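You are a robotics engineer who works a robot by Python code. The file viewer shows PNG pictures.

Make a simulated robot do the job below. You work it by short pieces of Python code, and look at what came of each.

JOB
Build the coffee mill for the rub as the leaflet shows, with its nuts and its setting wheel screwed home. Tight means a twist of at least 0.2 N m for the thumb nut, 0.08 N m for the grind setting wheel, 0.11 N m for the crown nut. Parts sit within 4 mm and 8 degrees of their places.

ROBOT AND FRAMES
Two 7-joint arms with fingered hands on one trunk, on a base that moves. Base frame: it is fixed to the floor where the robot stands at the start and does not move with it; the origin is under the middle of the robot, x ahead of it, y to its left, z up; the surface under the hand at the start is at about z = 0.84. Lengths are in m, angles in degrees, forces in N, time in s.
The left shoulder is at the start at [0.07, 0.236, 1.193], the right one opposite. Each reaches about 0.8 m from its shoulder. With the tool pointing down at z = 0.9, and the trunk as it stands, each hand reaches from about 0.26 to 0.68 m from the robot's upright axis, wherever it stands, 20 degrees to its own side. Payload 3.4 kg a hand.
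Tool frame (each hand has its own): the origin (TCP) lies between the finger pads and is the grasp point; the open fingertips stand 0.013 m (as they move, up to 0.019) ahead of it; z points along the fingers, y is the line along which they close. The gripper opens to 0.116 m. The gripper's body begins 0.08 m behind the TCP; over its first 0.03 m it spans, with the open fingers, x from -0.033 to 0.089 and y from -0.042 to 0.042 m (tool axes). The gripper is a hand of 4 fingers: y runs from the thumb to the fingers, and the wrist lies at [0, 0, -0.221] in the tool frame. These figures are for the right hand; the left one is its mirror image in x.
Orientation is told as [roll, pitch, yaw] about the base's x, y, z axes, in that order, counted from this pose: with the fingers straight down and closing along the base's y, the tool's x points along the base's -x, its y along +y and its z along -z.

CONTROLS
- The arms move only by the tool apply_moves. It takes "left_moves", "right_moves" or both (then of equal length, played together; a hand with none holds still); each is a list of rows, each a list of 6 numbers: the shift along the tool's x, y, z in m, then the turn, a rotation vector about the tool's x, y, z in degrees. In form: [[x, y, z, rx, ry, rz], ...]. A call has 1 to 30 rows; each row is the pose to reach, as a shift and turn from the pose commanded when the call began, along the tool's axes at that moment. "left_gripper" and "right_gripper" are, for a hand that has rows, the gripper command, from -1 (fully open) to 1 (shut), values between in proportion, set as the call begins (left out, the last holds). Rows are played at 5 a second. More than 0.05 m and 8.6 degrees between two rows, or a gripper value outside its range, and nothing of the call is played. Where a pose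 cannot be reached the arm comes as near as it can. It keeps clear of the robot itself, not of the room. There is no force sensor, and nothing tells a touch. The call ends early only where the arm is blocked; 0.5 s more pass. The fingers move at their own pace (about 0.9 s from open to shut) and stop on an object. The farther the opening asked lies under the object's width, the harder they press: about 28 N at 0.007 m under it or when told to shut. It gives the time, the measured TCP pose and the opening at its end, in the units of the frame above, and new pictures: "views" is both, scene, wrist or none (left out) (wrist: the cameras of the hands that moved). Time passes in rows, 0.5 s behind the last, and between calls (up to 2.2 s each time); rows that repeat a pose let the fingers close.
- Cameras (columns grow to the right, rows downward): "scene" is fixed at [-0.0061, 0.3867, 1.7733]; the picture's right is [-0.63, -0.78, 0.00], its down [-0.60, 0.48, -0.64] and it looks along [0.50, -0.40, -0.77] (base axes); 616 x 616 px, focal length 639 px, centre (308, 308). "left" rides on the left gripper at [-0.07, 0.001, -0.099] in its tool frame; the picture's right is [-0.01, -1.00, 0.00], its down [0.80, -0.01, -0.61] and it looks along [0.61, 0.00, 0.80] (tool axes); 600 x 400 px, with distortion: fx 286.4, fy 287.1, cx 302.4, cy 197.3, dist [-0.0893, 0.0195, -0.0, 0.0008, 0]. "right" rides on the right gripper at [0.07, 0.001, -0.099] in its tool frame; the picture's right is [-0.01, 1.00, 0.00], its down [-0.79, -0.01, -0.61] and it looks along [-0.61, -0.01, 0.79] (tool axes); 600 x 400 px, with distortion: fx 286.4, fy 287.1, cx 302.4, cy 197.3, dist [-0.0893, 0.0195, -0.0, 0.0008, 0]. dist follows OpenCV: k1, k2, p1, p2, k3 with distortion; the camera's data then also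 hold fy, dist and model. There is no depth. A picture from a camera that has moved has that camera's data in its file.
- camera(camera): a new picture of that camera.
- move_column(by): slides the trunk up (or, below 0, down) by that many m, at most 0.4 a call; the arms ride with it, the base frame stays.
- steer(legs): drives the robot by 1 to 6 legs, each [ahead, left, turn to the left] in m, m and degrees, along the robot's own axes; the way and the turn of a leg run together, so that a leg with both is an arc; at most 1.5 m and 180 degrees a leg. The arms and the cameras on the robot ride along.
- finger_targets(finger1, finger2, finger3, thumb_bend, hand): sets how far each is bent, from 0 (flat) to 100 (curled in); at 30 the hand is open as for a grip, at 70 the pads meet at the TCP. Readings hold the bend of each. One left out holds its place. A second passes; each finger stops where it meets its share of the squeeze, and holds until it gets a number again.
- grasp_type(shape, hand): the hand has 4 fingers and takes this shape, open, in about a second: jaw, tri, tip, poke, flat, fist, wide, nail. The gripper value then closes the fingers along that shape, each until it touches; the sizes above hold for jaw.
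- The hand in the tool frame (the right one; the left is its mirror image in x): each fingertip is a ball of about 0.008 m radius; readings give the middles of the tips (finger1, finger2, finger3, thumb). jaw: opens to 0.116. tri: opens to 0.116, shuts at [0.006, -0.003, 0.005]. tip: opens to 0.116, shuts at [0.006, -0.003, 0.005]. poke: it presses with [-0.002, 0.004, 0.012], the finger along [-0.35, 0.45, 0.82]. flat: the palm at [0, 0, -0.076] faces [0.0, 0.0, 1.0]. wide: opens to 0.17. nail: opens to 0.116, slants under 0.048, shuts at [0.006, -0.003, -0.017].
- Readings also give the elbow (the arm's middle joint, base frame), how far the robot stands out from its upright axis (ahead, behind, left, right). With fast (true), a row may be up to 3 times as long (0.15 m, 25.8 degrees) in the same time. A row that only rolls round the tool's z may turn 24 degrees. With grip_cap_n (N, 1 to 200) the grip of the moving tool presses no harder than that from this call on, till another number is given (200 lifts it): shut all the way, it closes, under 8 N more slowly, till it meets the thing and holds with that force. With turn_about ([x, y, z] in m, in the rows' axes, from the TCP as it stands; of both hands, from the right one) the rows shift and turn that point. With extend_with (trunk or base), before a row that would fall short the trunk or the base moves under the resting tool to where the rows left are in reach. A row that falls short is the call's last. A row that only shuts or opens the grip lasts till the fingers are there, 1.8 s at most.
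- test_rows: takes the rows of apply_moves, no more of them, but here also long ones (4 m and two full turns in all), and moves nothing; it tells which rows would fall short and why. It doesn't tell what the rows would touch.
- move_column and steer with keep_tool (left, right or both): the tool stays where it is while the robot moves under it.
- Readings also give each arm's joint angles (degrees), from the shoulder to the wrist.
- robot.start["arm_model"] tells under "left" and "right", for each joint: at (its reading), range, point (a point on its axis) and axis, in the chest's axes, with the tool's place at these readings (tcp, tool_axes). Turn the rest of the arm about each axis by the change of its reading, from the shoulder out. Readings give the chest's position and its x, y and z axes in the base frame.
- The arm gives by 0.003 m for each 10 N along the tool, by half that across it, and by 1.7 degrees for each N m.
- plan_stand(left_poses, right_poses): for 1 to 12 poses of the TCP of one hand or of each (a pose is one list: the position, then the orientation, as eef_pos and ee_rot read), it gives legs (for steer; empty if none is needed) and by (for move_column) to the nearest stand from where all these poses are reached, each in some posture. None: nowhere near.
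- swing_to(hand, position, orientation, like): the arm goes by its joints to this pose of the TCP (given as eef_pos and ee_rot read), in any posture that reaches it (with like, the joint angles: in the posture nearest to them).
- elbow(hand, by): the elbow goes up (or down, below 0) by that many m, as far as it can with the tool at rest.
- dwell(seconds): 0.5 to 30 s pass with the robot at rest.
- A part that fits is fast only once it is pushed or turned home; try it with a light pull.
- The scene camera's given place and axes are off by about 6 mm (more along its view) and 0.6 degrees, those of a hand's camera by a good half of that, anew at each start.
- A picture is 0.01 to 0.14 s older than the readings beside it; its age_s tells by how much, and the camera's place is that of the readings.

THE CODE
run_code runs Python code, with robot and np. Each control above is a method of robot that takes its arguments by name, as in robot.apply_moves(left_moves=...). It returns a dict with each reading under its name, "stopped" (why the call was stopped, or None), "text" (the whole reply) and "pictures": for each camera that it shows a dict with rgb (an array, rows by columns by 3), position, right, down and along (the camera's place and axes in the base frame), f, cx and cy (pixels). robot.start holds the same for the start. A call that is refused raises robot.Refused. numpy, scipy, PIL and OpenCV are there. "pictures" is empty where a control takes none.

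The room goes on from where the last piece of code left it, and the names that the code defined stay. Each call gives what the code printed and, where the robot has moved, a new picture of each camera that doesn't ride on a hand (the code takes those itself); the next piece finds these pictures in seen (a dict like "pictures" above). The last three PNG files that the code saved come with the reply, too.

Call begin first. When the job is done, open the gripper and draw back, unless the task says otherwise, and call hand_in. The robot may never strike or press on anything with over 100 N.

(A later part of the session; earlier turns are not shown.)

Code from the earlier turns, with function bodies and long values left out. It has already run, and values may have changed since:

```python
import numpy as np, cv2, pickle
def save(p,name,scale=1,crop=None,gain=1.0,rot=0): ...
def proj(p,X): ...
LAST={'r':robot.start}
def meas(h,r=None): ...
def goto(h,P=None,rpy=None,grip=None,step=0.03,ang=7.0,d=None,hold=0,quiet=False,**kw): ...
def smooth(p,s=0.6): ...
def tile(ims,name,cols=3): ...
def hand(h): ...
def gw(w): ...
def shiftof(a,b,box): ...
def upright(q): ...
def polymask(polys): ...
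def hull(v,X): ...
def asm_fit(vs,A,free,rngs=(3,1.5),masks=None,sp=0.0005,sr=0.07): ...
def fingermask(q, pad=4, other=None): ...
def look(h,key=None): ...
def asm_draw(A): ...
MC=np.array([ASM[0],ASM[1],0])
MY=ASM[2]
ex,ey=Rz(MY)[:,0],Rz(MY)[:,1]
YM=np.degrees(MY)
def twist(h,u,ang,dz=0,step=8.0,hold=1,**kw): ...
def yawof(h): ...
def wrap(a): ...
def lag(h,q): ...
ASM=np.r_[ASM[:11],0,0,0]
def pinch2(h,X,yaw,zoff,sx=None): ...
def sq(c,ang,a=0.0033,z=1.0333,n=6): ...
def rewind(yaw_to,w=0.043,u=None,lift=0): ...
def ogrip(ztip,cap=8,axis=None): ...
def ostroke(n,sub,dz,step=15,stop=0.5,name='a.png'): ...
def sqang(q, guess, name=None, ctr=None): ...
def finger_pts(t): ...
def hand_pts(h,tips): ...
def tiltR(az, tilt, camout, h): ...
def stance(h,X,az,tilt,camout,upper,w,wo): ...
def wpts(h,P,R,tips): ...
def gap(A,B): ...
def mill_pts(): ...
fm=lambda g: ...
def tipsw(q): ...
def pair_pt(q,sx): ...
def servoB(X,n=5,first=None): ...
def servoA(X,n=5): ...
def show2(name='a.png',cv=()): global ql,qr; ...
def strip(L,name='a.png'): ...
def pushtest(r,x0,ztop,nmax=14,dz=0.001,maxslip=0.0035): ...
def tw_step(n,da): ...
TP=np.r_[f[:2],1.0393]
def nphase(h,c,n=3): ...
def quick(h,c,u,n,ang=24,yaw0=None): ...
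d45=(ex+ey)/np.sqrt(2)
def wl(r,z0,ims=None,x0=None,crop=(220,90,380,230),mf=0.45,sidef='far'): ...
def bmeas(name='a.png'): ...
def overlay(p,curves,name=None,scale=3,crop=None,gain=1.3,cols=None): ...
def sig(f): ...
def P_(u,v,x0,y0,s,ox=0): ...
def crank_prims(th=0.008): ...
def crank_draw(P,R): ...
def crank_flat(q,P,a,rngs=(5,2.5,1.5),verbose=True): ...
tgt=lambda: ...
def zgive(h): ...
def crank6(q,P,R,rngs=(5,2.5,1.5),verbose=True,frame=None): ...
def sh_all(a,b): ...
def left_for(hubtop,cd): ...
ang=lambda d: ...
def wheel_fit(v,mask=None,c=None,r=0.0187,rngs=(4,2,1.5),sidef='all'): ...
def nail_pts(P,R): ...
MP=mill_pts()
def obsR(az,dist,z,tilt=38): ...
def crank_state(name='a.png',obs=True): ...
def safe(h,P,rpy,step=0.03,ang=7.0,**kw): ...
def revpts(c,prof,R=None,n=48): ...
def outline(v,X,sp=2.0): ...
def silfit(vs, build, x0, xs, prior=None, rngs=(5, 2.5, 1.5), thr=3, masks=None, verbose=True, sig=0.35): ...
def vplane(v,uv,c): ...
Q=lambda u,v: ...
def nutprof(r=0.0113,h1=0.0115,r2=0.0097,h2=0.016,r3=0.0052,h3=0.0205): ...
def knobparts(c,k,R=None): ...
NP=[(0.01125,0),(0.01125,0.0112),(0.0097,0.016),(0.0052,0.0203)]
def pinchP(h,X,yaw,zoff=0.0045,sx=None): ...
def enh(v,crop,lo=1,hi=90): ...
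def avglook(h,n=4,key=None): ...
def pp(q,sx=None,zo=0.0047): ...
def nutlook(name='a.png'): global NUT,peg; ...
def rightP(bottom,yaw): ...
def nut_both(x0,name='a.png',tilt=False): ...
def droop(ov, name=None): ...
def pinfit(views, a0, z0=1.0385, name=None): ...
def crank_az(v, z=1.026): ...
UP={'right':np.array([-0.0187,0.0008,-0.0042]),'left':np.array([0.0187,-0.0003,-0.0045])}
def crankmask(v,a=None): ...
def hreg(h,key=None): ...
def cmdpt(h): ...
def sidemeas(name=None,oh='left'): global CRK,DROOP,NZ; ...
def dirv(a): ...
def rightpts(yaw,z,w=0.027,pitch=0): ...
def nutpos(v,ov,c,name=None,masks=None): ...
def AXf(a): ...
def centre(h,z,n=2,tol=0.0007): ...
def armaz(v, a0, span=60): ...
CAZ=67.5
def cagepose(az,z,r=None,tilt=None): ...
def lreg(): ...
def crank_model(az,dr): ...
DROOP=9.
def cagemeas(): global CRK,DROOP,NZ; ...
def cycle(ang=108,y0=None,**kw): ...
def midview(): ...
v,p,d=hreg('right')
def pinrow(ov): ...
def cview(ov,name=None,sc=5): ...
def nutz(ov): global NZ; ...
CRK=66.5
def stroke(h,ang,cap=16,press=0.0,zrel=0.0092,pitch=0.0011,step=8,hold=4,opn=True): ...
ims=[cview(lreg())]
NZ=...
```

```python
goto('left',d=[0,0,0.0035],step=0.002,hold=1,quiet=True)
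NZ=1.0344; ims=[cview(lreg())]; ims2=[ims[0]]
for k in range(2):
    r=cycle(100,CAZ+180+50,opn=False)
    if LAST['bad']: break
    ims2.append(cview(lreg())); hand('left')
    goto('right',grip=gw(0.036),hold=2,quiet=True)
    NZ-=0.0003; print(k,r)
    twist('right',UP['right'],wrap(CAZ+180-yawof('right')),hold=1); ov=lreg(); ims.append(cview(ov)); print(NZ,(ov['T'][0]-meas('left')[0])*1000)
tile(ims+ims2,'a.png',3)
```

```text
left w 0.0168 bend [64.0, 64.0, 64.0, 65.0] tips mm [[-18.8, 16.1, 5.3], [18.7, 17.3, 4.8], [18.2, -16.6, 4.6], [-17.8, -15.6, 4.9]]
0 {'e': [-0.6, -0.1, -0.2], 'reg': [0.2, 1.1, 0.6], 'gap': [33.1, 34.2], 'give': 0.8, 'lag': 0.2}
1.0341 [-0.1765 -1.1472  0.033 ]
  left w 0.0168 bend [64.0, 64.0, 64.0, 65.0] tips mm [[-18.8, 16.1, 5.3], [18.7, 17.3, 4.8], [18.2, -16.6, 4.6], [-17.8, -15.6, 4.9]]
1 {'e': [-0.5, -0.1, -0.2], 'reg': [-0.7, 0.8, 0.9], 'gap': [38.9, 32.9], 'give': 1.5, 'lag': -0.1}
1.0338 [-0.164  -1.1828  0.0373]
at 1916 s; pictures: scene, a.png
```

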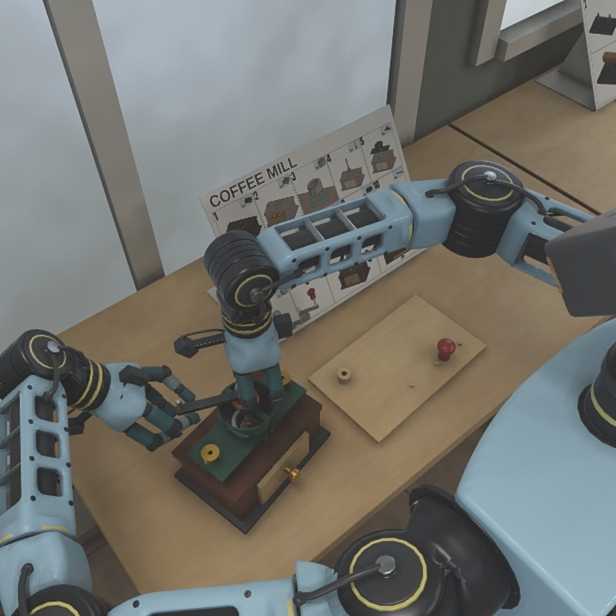

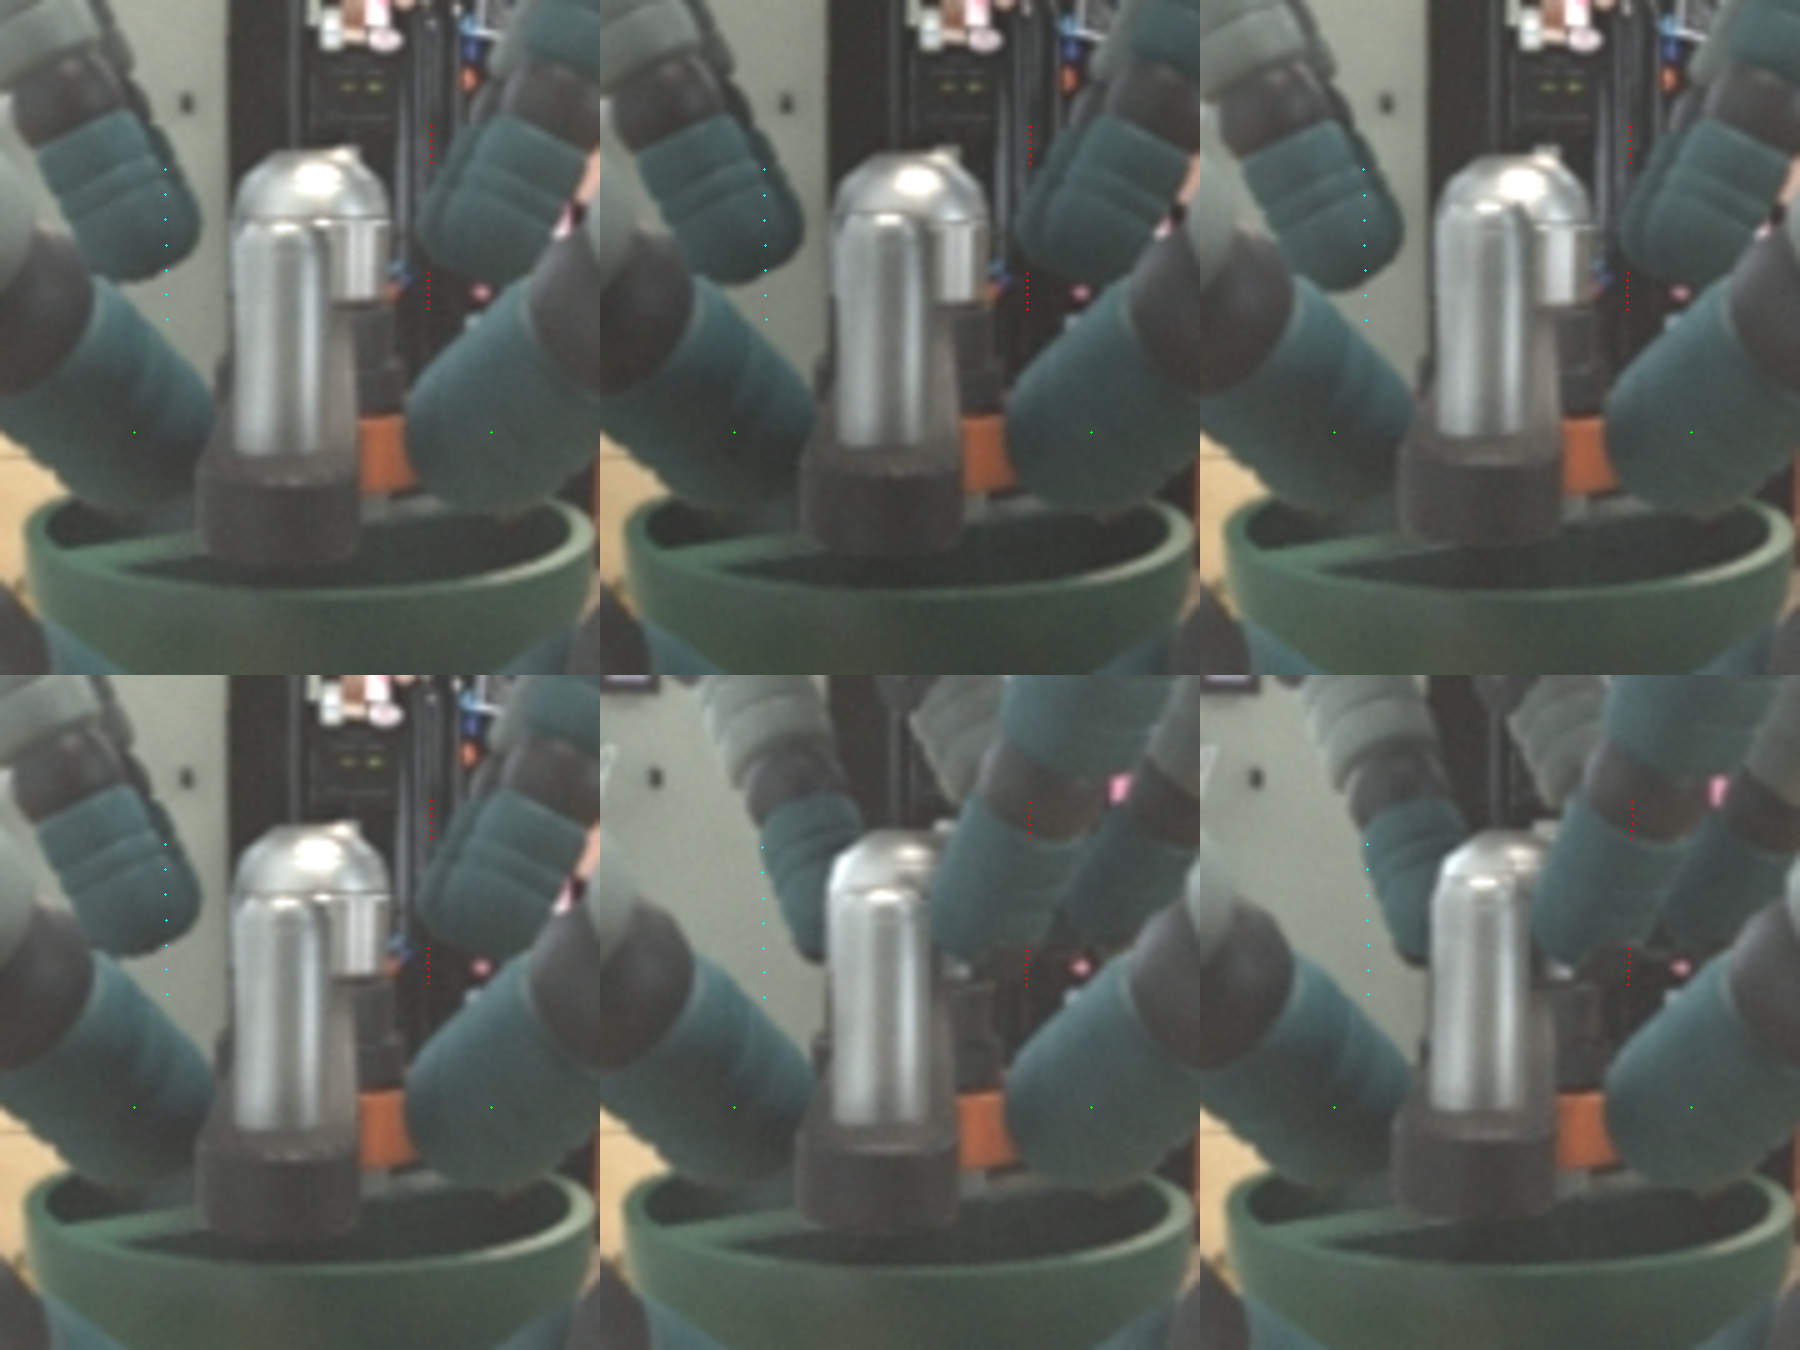

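```python
def pinshift(a,b):
    s_=shiftof(a,b,(293,196,316,232)); return None if s_ is None else np.round(s_,2)
def batch(n,ang=96,cap=16,zrel=0.0092):
    global NZ
    o0=lreg(); ims=[cview(o0)]; ims2=[ims[0]]
    for k in range(n):
        r=cycle(ang,CAZ+180+ang/2,opn=False,cap=cap,zrel=zrel,hold=5)
        if LAST['bad']: break
        ol=lreg(); ims2.append(cview(ol)); tl=LAST['r']['left_fingertips'][2]; pl=meas('left')[0]
        goto('right',grip=gw(0.036),hold=2,quiet=True)
        twist('right',UP['right'],wrap(CAZ+180-yawof('right')),hold=1); ov=lreg(); ims.append(cview(ov))
        s1=pinshift(o0,ov); print(k,r,'\n   loaded',pinshift(ov,ol),'tip',tl,'arm',np.round((pl-meas('left')[0])*1000,1),'rise',s1,'reg',np.round((ov['T'][0]-meas('left')[0])*1000,1))
        if s1 is not None and s1[1]>0.8: NZ=max(NZ-0.00028,1.0325)
        o0=ov
    tile(ims+ims2,'a.png',n+1)
NZ=1.0336; batch(2)
```

```text
0 {'e': [0.2, 0.1, -0.5], 'reg': [-0.0, 0.3, 0.1], 'gap': [32.4, 31.6], 'give': 0.6, 'lag': 0.2} 
   loaded [11.88  2.47  0.82] tip [0.0186, -0.018, 0.0049] arm [-0.2 -0.5  0.4] rise [-6.86  2.16  0.98] reg [-0.1 -1.   0.1]
1 {'e': [-0.1, 0.4, 0.3], 'reg': [-0.8, 0.3, 0.4], 'gap': [33.8, 30.5], 'give': -0.4, 'lag': 0.4} 
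   loaded [5.44 3.47 0.94] tip [0.0189, -0.0159, 0.0043] arm [-0.3 -0.5  1.6] rise [ 3.09 -1.06  0.9 ] reg [-0.9 -1.6  1. ]
at 1938 s; pictures: scene, a.png
```

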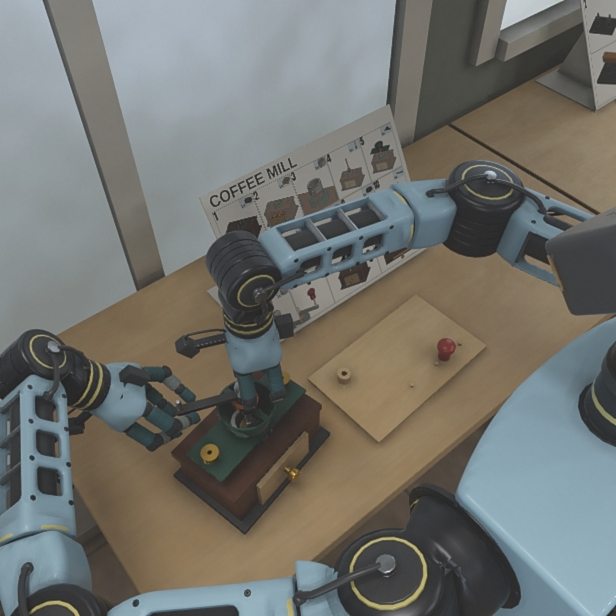

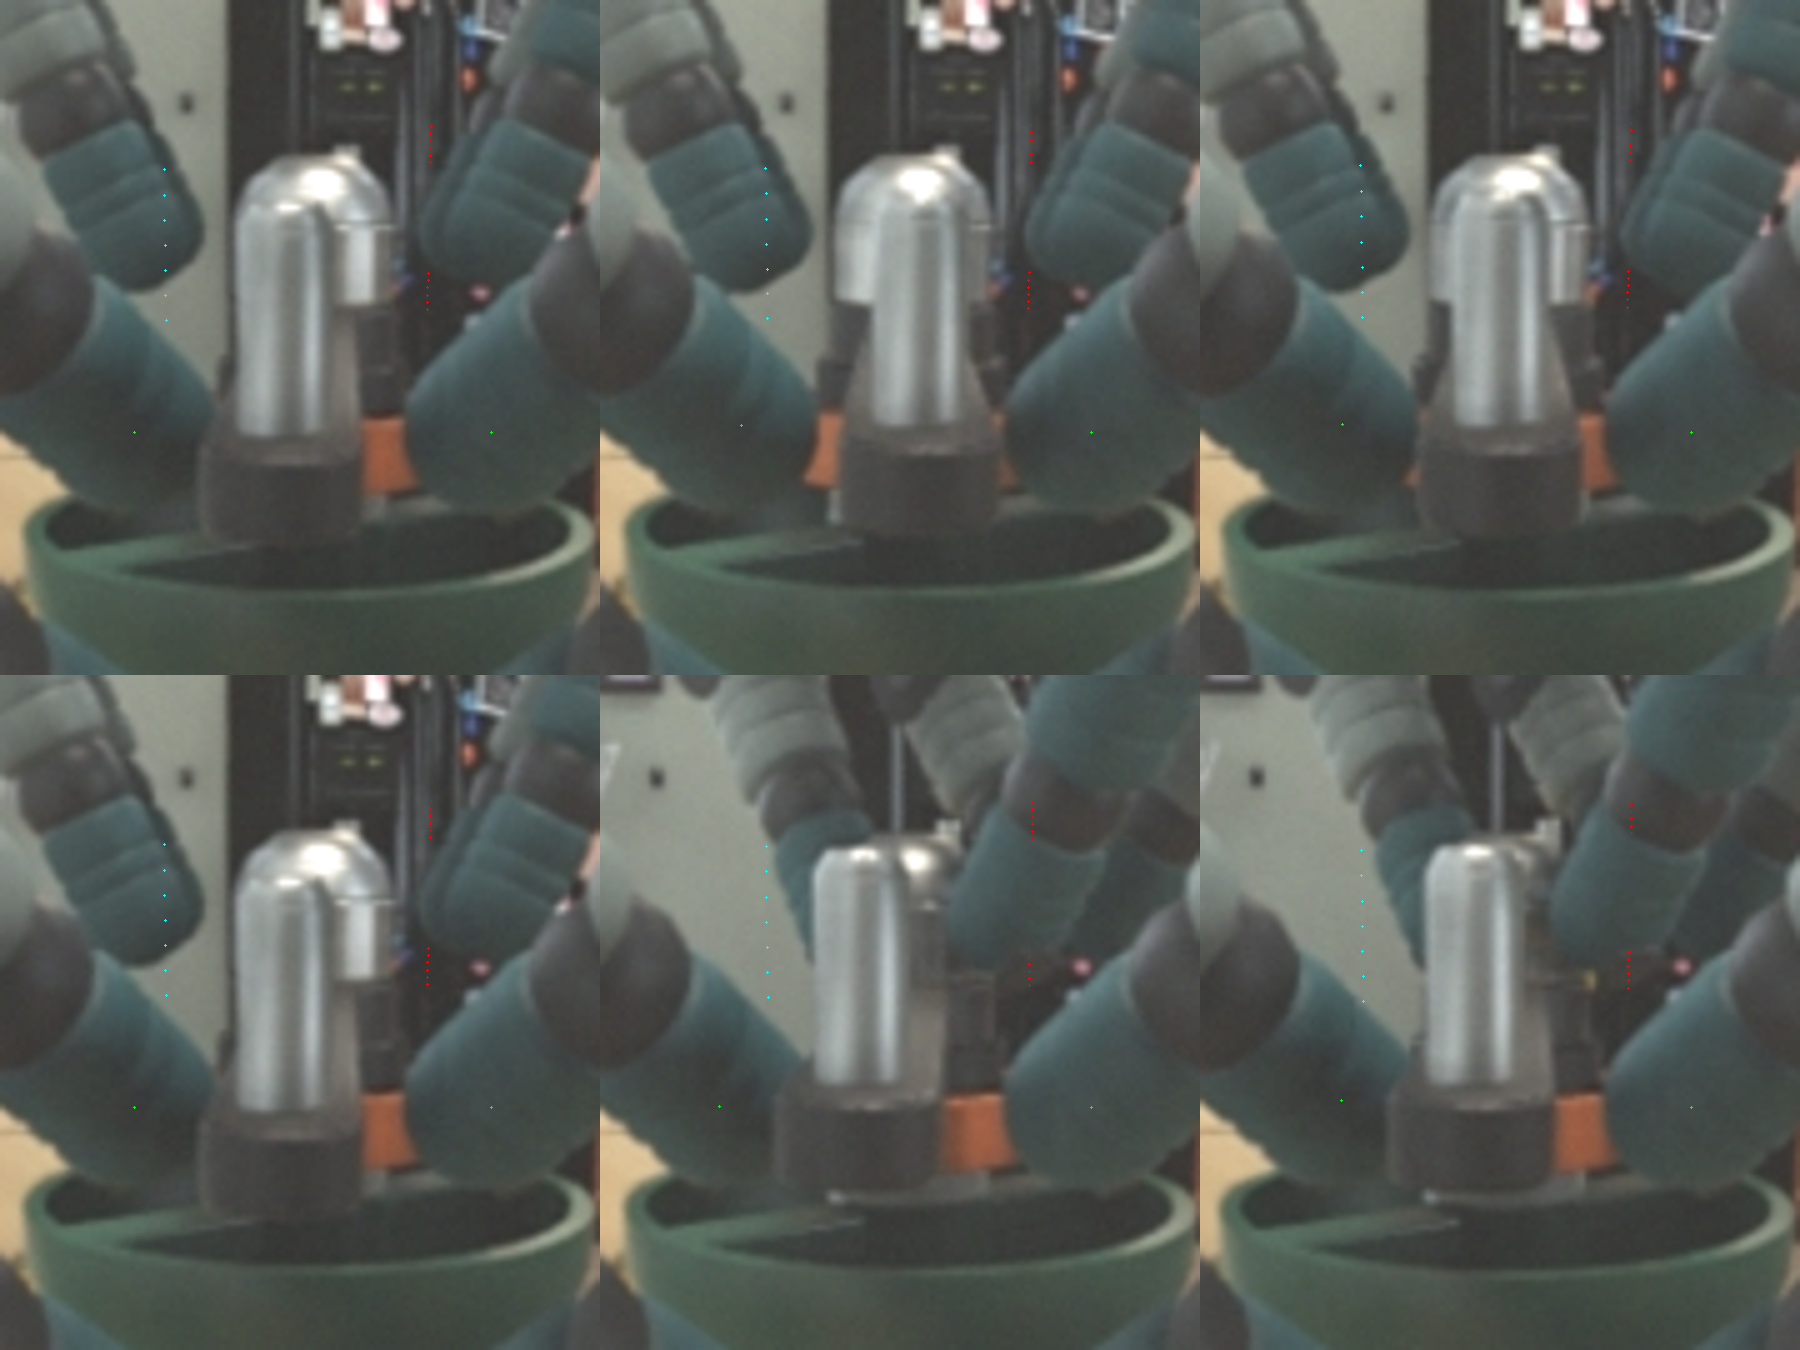

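```python
NZ=1.0333
v,p,d=hreg('right'); ov=lreg(); print('right reg',d*1000,'left reg',(ov['T'][0]-meas('left')[0])*1000)
CRK=armaz(v,67,20) if True else CRK; DROOP=0.8; print('crank',CRK)
AX=nutpos(v,ov,np.r_[AXf(CRK),NZ],'b.png',masks=[fingermask(v,pad=-2),polymask([hull(ov,np.vstack([crank_model(CRK+d_,dr)[0] for d_ in(-1,1) for dr in(-1,3)]))[:,0].astype(int)])]); print('nut',AX,'AXf',AXf(CRK))
def tight(ang=50,y0=None,cap=200,sub=2,zrel=0.0092):
    twist('right',UP['right'],wrap((CAZ+180+ang/2 if y0 is None else y0)-yawof('right')),hold=1)
    e,d=centre('right',NZ+zrel,n=3,tol=0.0005)
    if LAST['bad']: return
    o0=lreg(); ims=[cview(o0)]; p0=meas('left')[0]; q0=look('right'); rs=[overlay(q0,[],None,3,crop=(200,50,400,210),gain=1.5)]
    goto('right',grip=1,hold=6,grip_cap_n=cap,quiet=True); print('e',np.round(e*1000,1),'reg',np.round(d*1000,1)); hand('right')
    for k in range(sub):
        twist('right',UP['right'],-ang/sub,step=5,hold=2); ol=lreg(); q=look('right'); t=np.array(LAST['r']['right_fingertips'])
        print(' sub',k,'pin',pinshift(o0,ol),'Ltip',LAST['r']['left_fingertips'][2],'Larm',np.round((meas('left')[0]-p0)*1000,1),'lag',np.round(lag('right',q),2),'tips',np.round(t[[0,3]]*1000,1).tolist(),'give',round(zgive('right'),1))
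        ims.append(cview(ol)); rs.append(overlay(q,[],None,3,crop=(200,50,400,210),gain=1.5))
        if t[0,1]-t[3,1]<0.024: print('grip lost'); break
    goto('right',grip=gw(0.036),hold=3,quiet=True)
    tile(ims+rs,'a.png',len(ims))
tight(48)
```

```text
right reg [-0.4355  0.2456 -0.4042] left reg [-0.8355 -1.6109  1.0262]
crank 67.0
nut [0.4257 0.1553 1.0343] AXf [0.4257 0.1553]
e [ 0.3 -0.   0.1] reg [-0.5  0.3 -0.1]
  right w 0.014 bend [64.0, 71.0, 73.0, 64.0] tips mm [[19.0, 17.4, 4.0], [-19.4, 7.6, 3.3], [-18.7, -2.2, 2.5], [19.3, -14.4, 3.0]]
 sub 0 pin [-1.79  4.12  0.64] Ltip [0.0194, -0.0169, 0.0052] Larm [ 0.3 -0.4  0.1] lag [-0.28 -0.17  0.38] tips [[18.9, 15.7, 4.4], [18.4, -15.0, 3.2]] give 0.1
 sub 1 pin [-2.17  2.37  0.67] Ltip [0.0194, -0.0169, 0.0052] Larm [ 0.9 -1.5  2.1] lag [-0.34 -0.06  0.33] tips [[19.2, 14.7, 4.3], [17.4, -14.2, 2.7]] give -0.4
at 1948 s; pictures: scene, b.png, a.png
```

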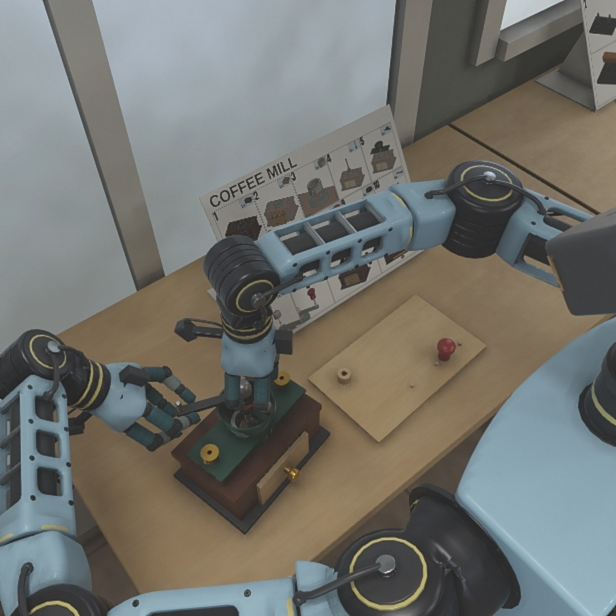

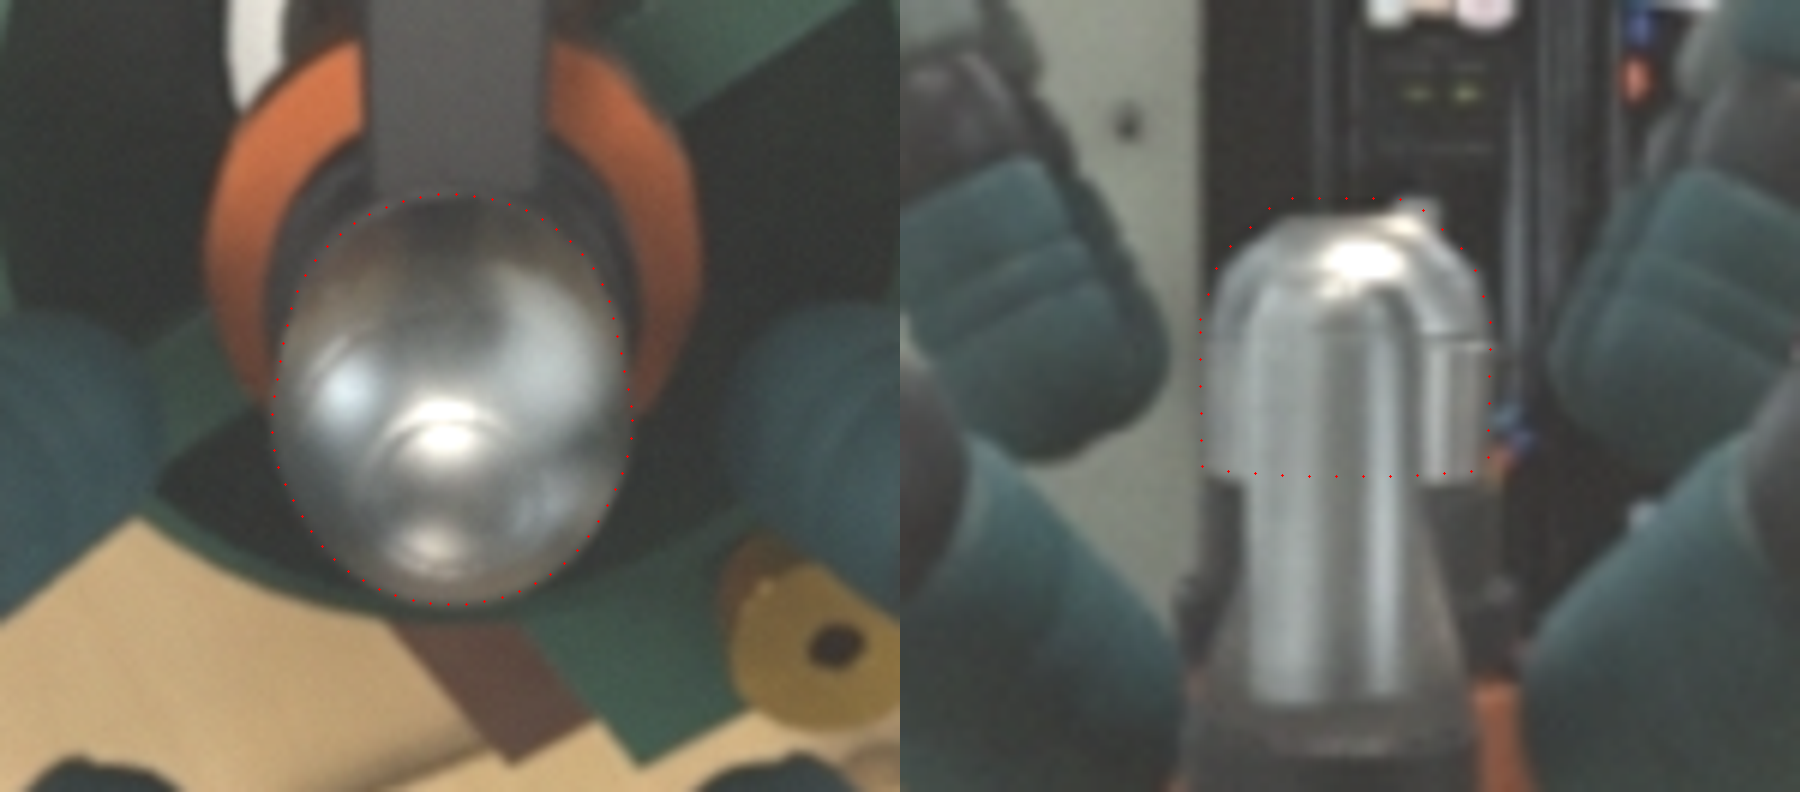

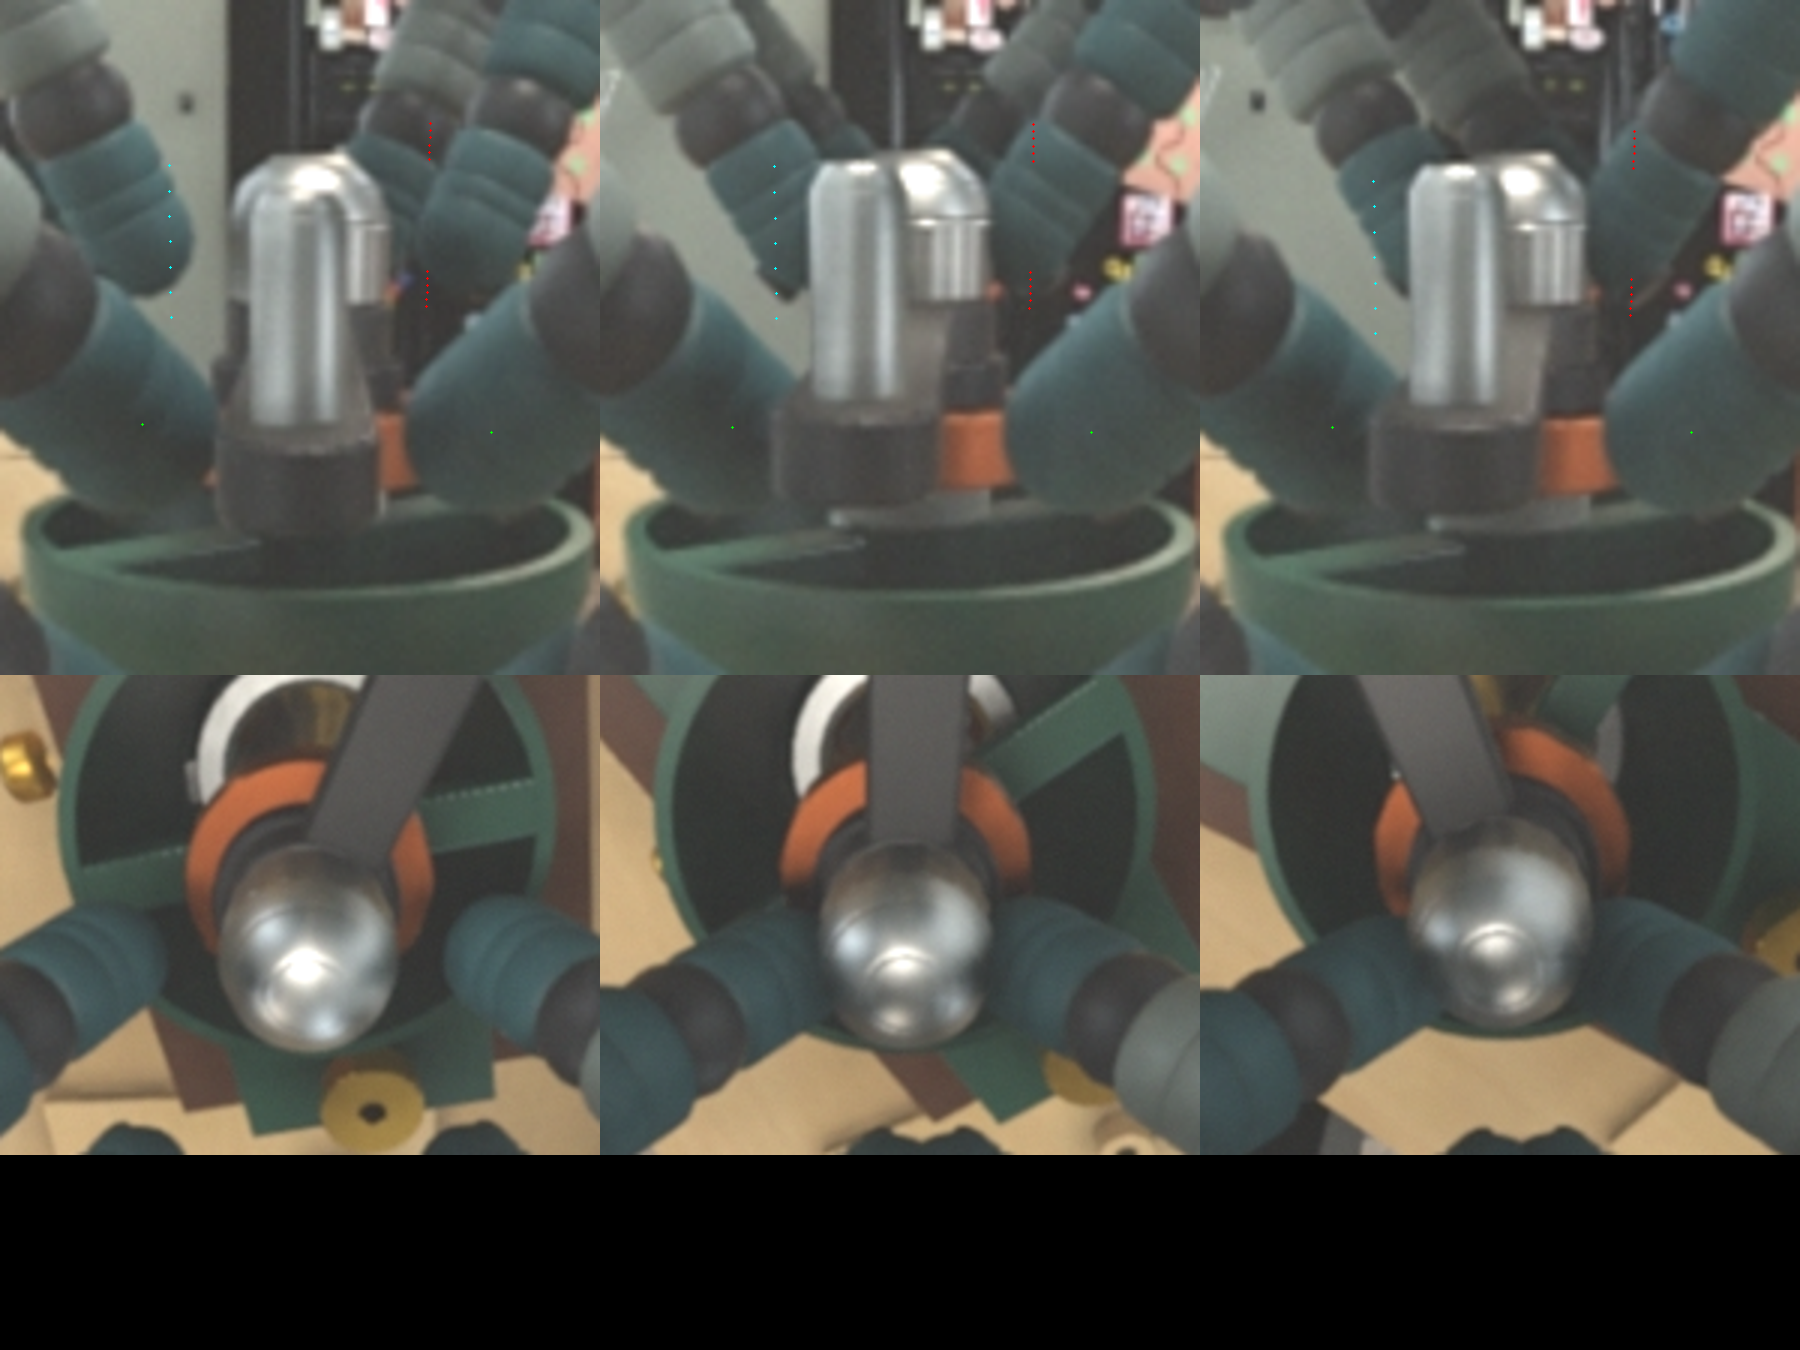

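```python
twist('right',UP['right'],wrap(CAZ+180+13-yawof('right')),hold=1)
q=look('right','cn11'); o=look('left','cn11l')
mq=fingermask(q)|crankmask(q)|polymask([hull(q,revpts([TP[0],TP[1],1.01],[(0.023,0),(0.018,0.05)]))[:,0].astype(int)]); mo=fingermask(o)|crankmask(o)
for n_,im_ in (('a.png',q),('b.png',o)): overlay(im_,[asm_draw(ASM)],n_,2.5,gain=1.4)
B,vs,V,info=asm_fit([q,o],ASM,[0,1,2],rngs=(8,4,2,1.5),masks=[mq,mo]); print((B-ASM)[:2]*1000,np.degrees((B-ASM)[2]),V[:,:3]*1000,info)
tile([overlay(w,[asm_draw(B)],None,1.55,gain=1.4) for w in vs],'c.png',2)
```

```text
[1.2352 0.1441] -0.07864204538965036 [[ 0.4061  1.0975  0.1834]
 [-0.4059 -1.0974  0.4642]] (123, np.float64(0.15))
at 1950 s; pictures: scene, a.png, b.png, c.png
```

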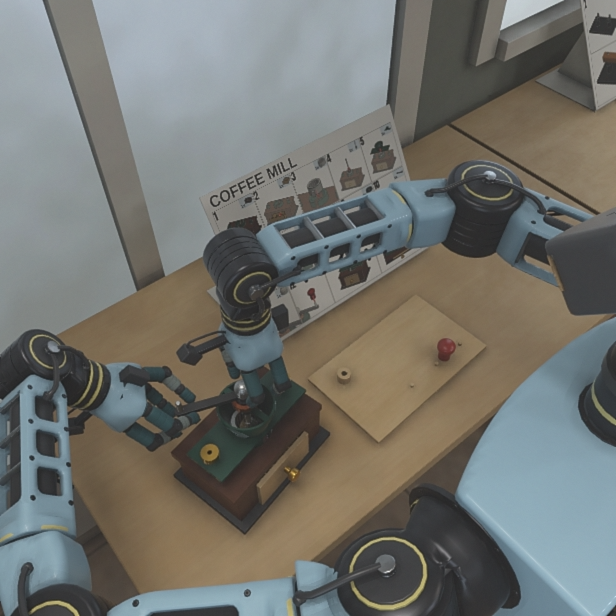

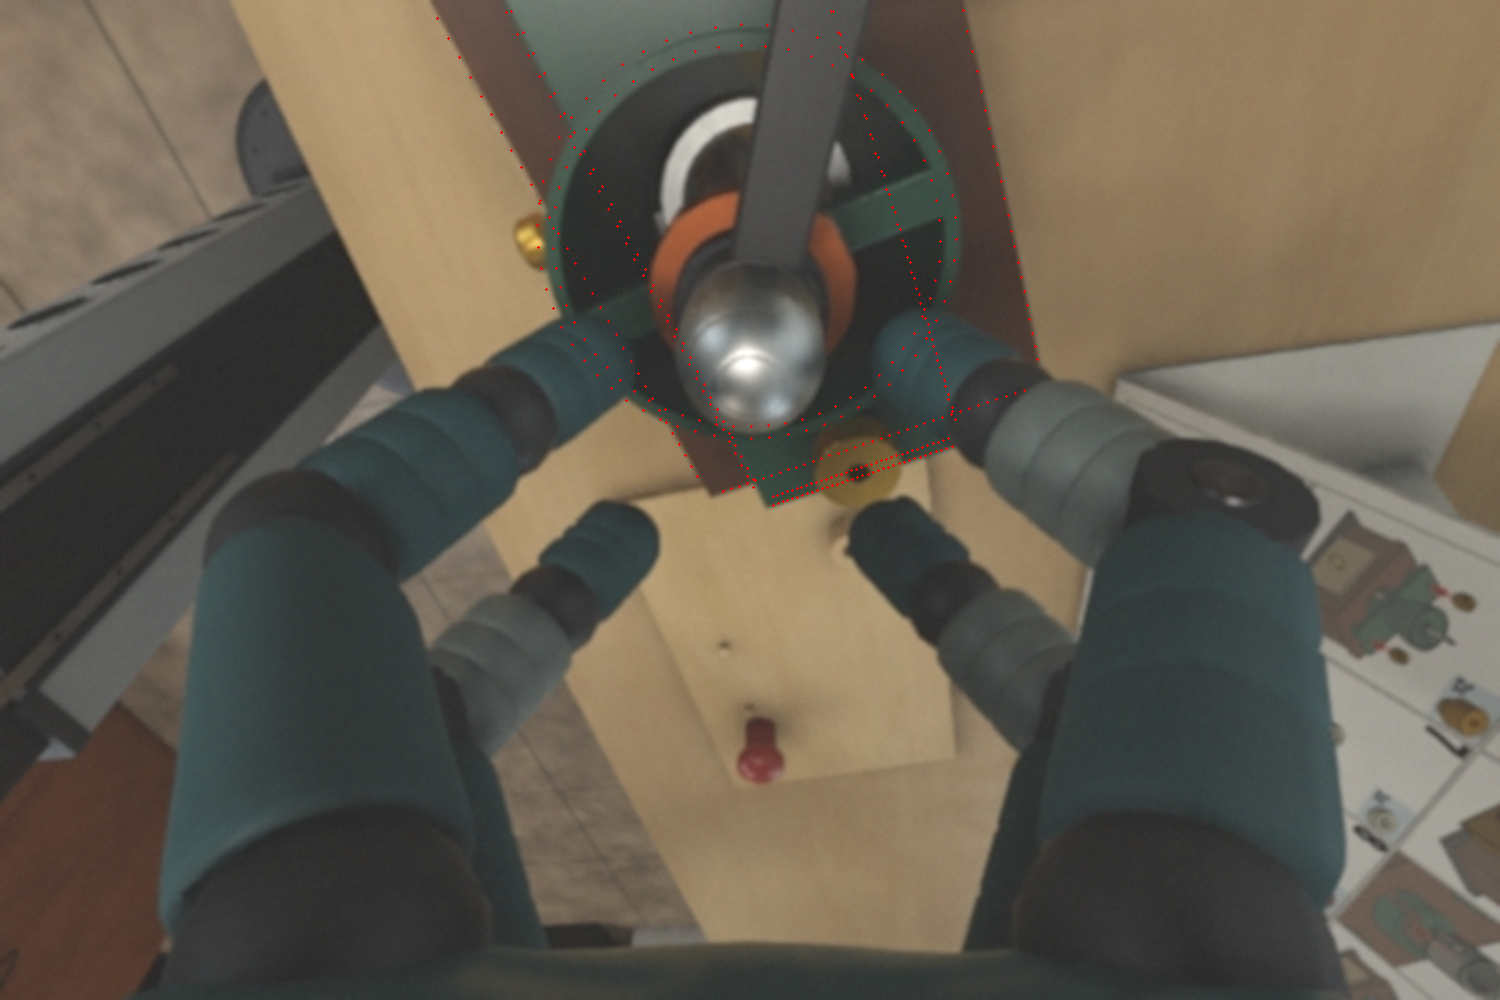

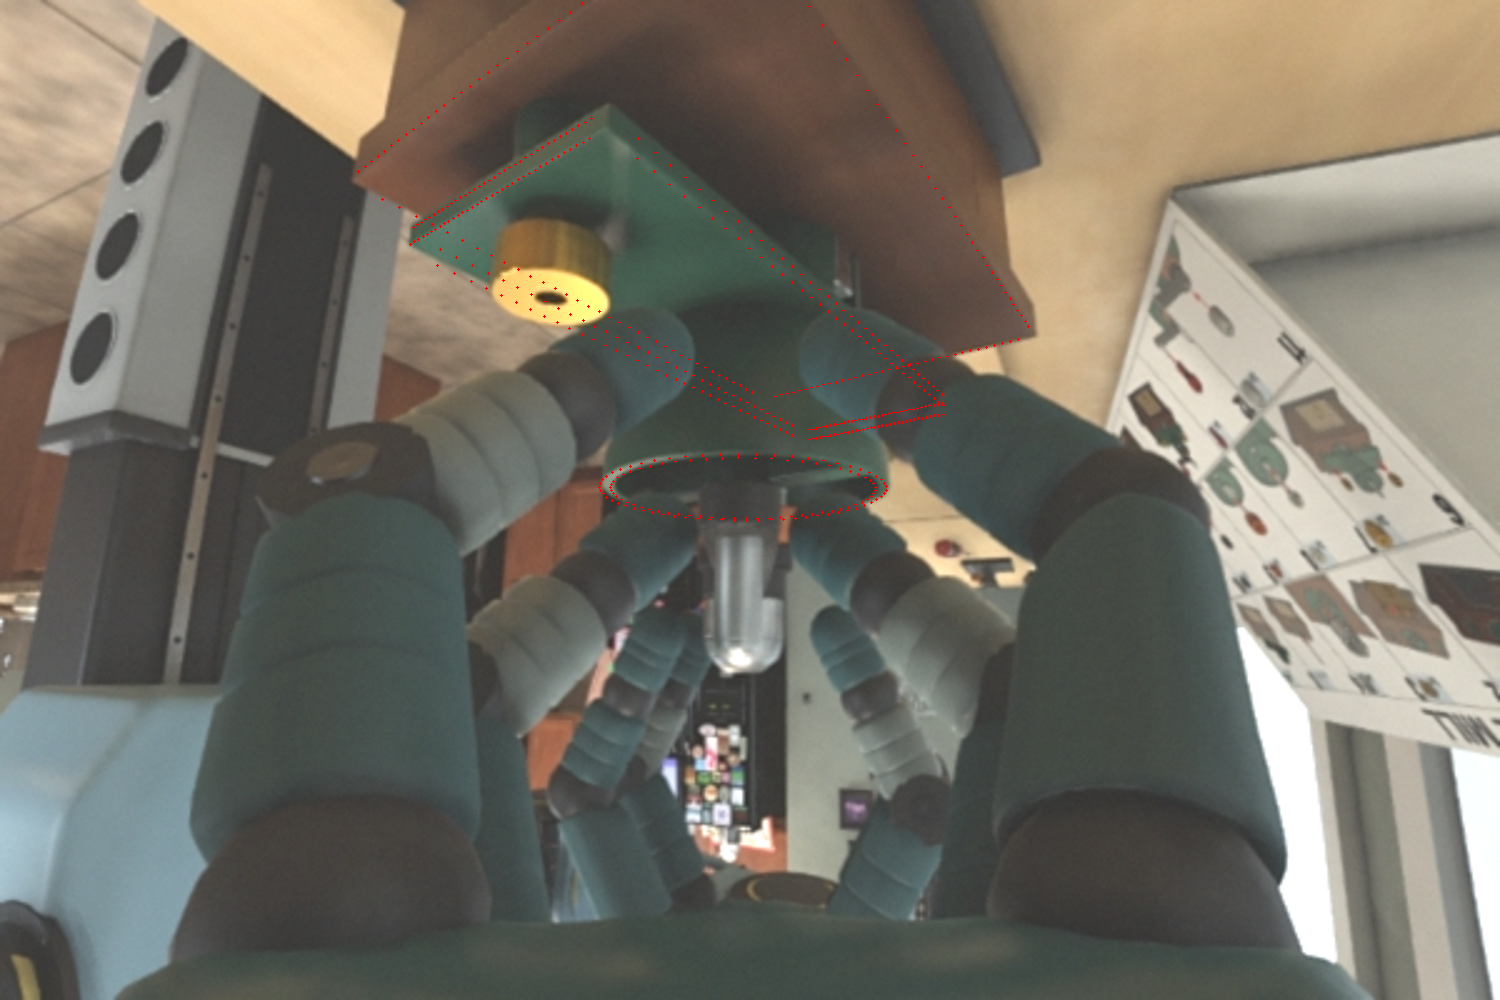

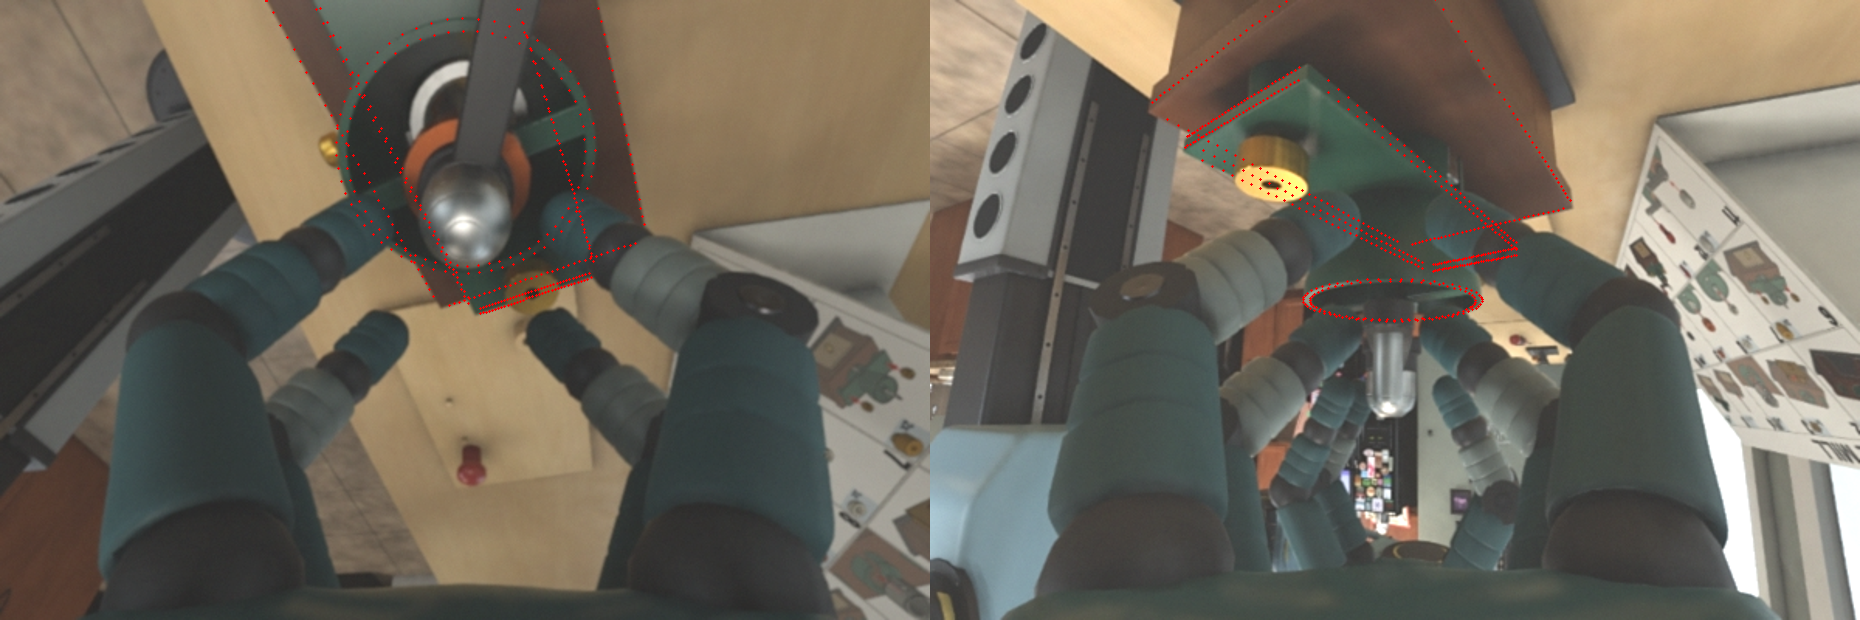

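```python
def setmill(B):
    global ASM,MC,MY,YM,ex,ey,d45,MP,TP
    dm=B[:2]-ASM[:2]; ASM=B.copy(); MC=np.r_[B[:2],0]; MY=B[2]; YM=np.degrees(MY); ex=dirv(YM); ey=dirv(YM+90); d45=dirv(YM+45); TP=np.r_[B[:2],1.0393]; MP=mill_pts()
setmill(B)
def band(ov):
    a=np.asarray(ov['rgb']).astype(np.float32).mean(2)[242:254,280:316]; return a[:,::-1]
def bandim(ov): return overlay(ov,[],None,8,crop=(276,232,332,276),gain=1.4).rotate(180)
def check_twist(n=6,da=4.5,cap=200,bias=0.0008,zrel=0.0092):
    y0=CAZ+180+n*da/2; twist('right',UP['right'],wrap(y0-yawof('right')),hold=1)
    e,d=centre('right',NZ+zrel,n=3,tol=0.0005)
    goto('right',d=bias*dirv(y0+180),hold=1,quiet=True)
    o0=lreg(); ims=[bandim(o0)]
    goto('right',grip=1,hold=7,grip_cap_n=cap,quiet=True); hand('right'); q0=look('right'); ims.append(bandim(lreg())); rs=[overlay(q0,[],None,2.2,crop=(200,50,400,210),gain=1.5)]
    for k in range(n):
        twist('right',UP['right'],-da,step=5,hold=1); ol=lreg(); q=look('right'); t=np.array(LAST['r']['right_fingertips'])
        u=upright(q); un=silfit([u],lambda x:[revpts([x[0],x[1],-0.0134],NP)],[-0.019,0.0008],1e-3,rngs=(6,3,1.5),thr=2,verbose=False)
        print(' sub',k,'nut in hand',np.round(un*1000,1),'Ltip',LAST['r']['left_fingertips'][2],'lag',np.round(lag('right',q),2),'gap',round((t[0,1]-t[3,1])*1000,1))
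        ims.append(bandim(ol))
        if un[0]<-0.0218 or un[0]>-0.0155: print('drifting'); break
    rs.append(overlay(q,[],None,2.2,crop=(200,50,400,210),gain=1.5))
    goto('right',grip=gw(0.036),hold=3,quiet=True); ims.append(bandim(lreg()))
    tile(ims+rs,'a.png',4)
check_twist()
```

```text
right w 0.0118 bend [64.0, 72.0, 71.0, 64.0] tips mm [[18.7, 15.6, 4.2], [-19.5, 4.2, 4.2], [-18.8, -5.0, 4.8], [19.4, -14.9, 3.6]]
 sub 0 nut in hand [-16.7   1.3] Ltip [0.0182, -0.0157, 0.0051] lag [-0.1  -0.21  0.14] gap 30.9
 sub 1 nut in hand [-16.8   1.2] Ltip [0.019, -0.0175, 0.0044] lag [-0.17 -0.5   0.15] gap 30.9
 sub 2 nut in hand [-16.7   0.8] Ltip [0.0195, -0.0178, 0.0048] lag [-0.24 -0.08  0.19] gap 30.6
 sub 3 nut in hand [-16.5   0.6] Ltip [0.0195, -0.0178, 0.0048] lag [-0.32 -0.2   0.74] gap 32.3
 sub 4 nut in hand [-16.4   0.4] Ltip [0.0195, -0.0178, 0.0048] lag [-0.08  0.    0.43] gap 30.2
 sub 5 nut in hand [-17.    0.4] Ltip [0.0195, -0.0178, 0.0048] lag [ 0.05 -0.03  0.64] gap 31.7
at 1962 s; pictures: scene, a.png
```

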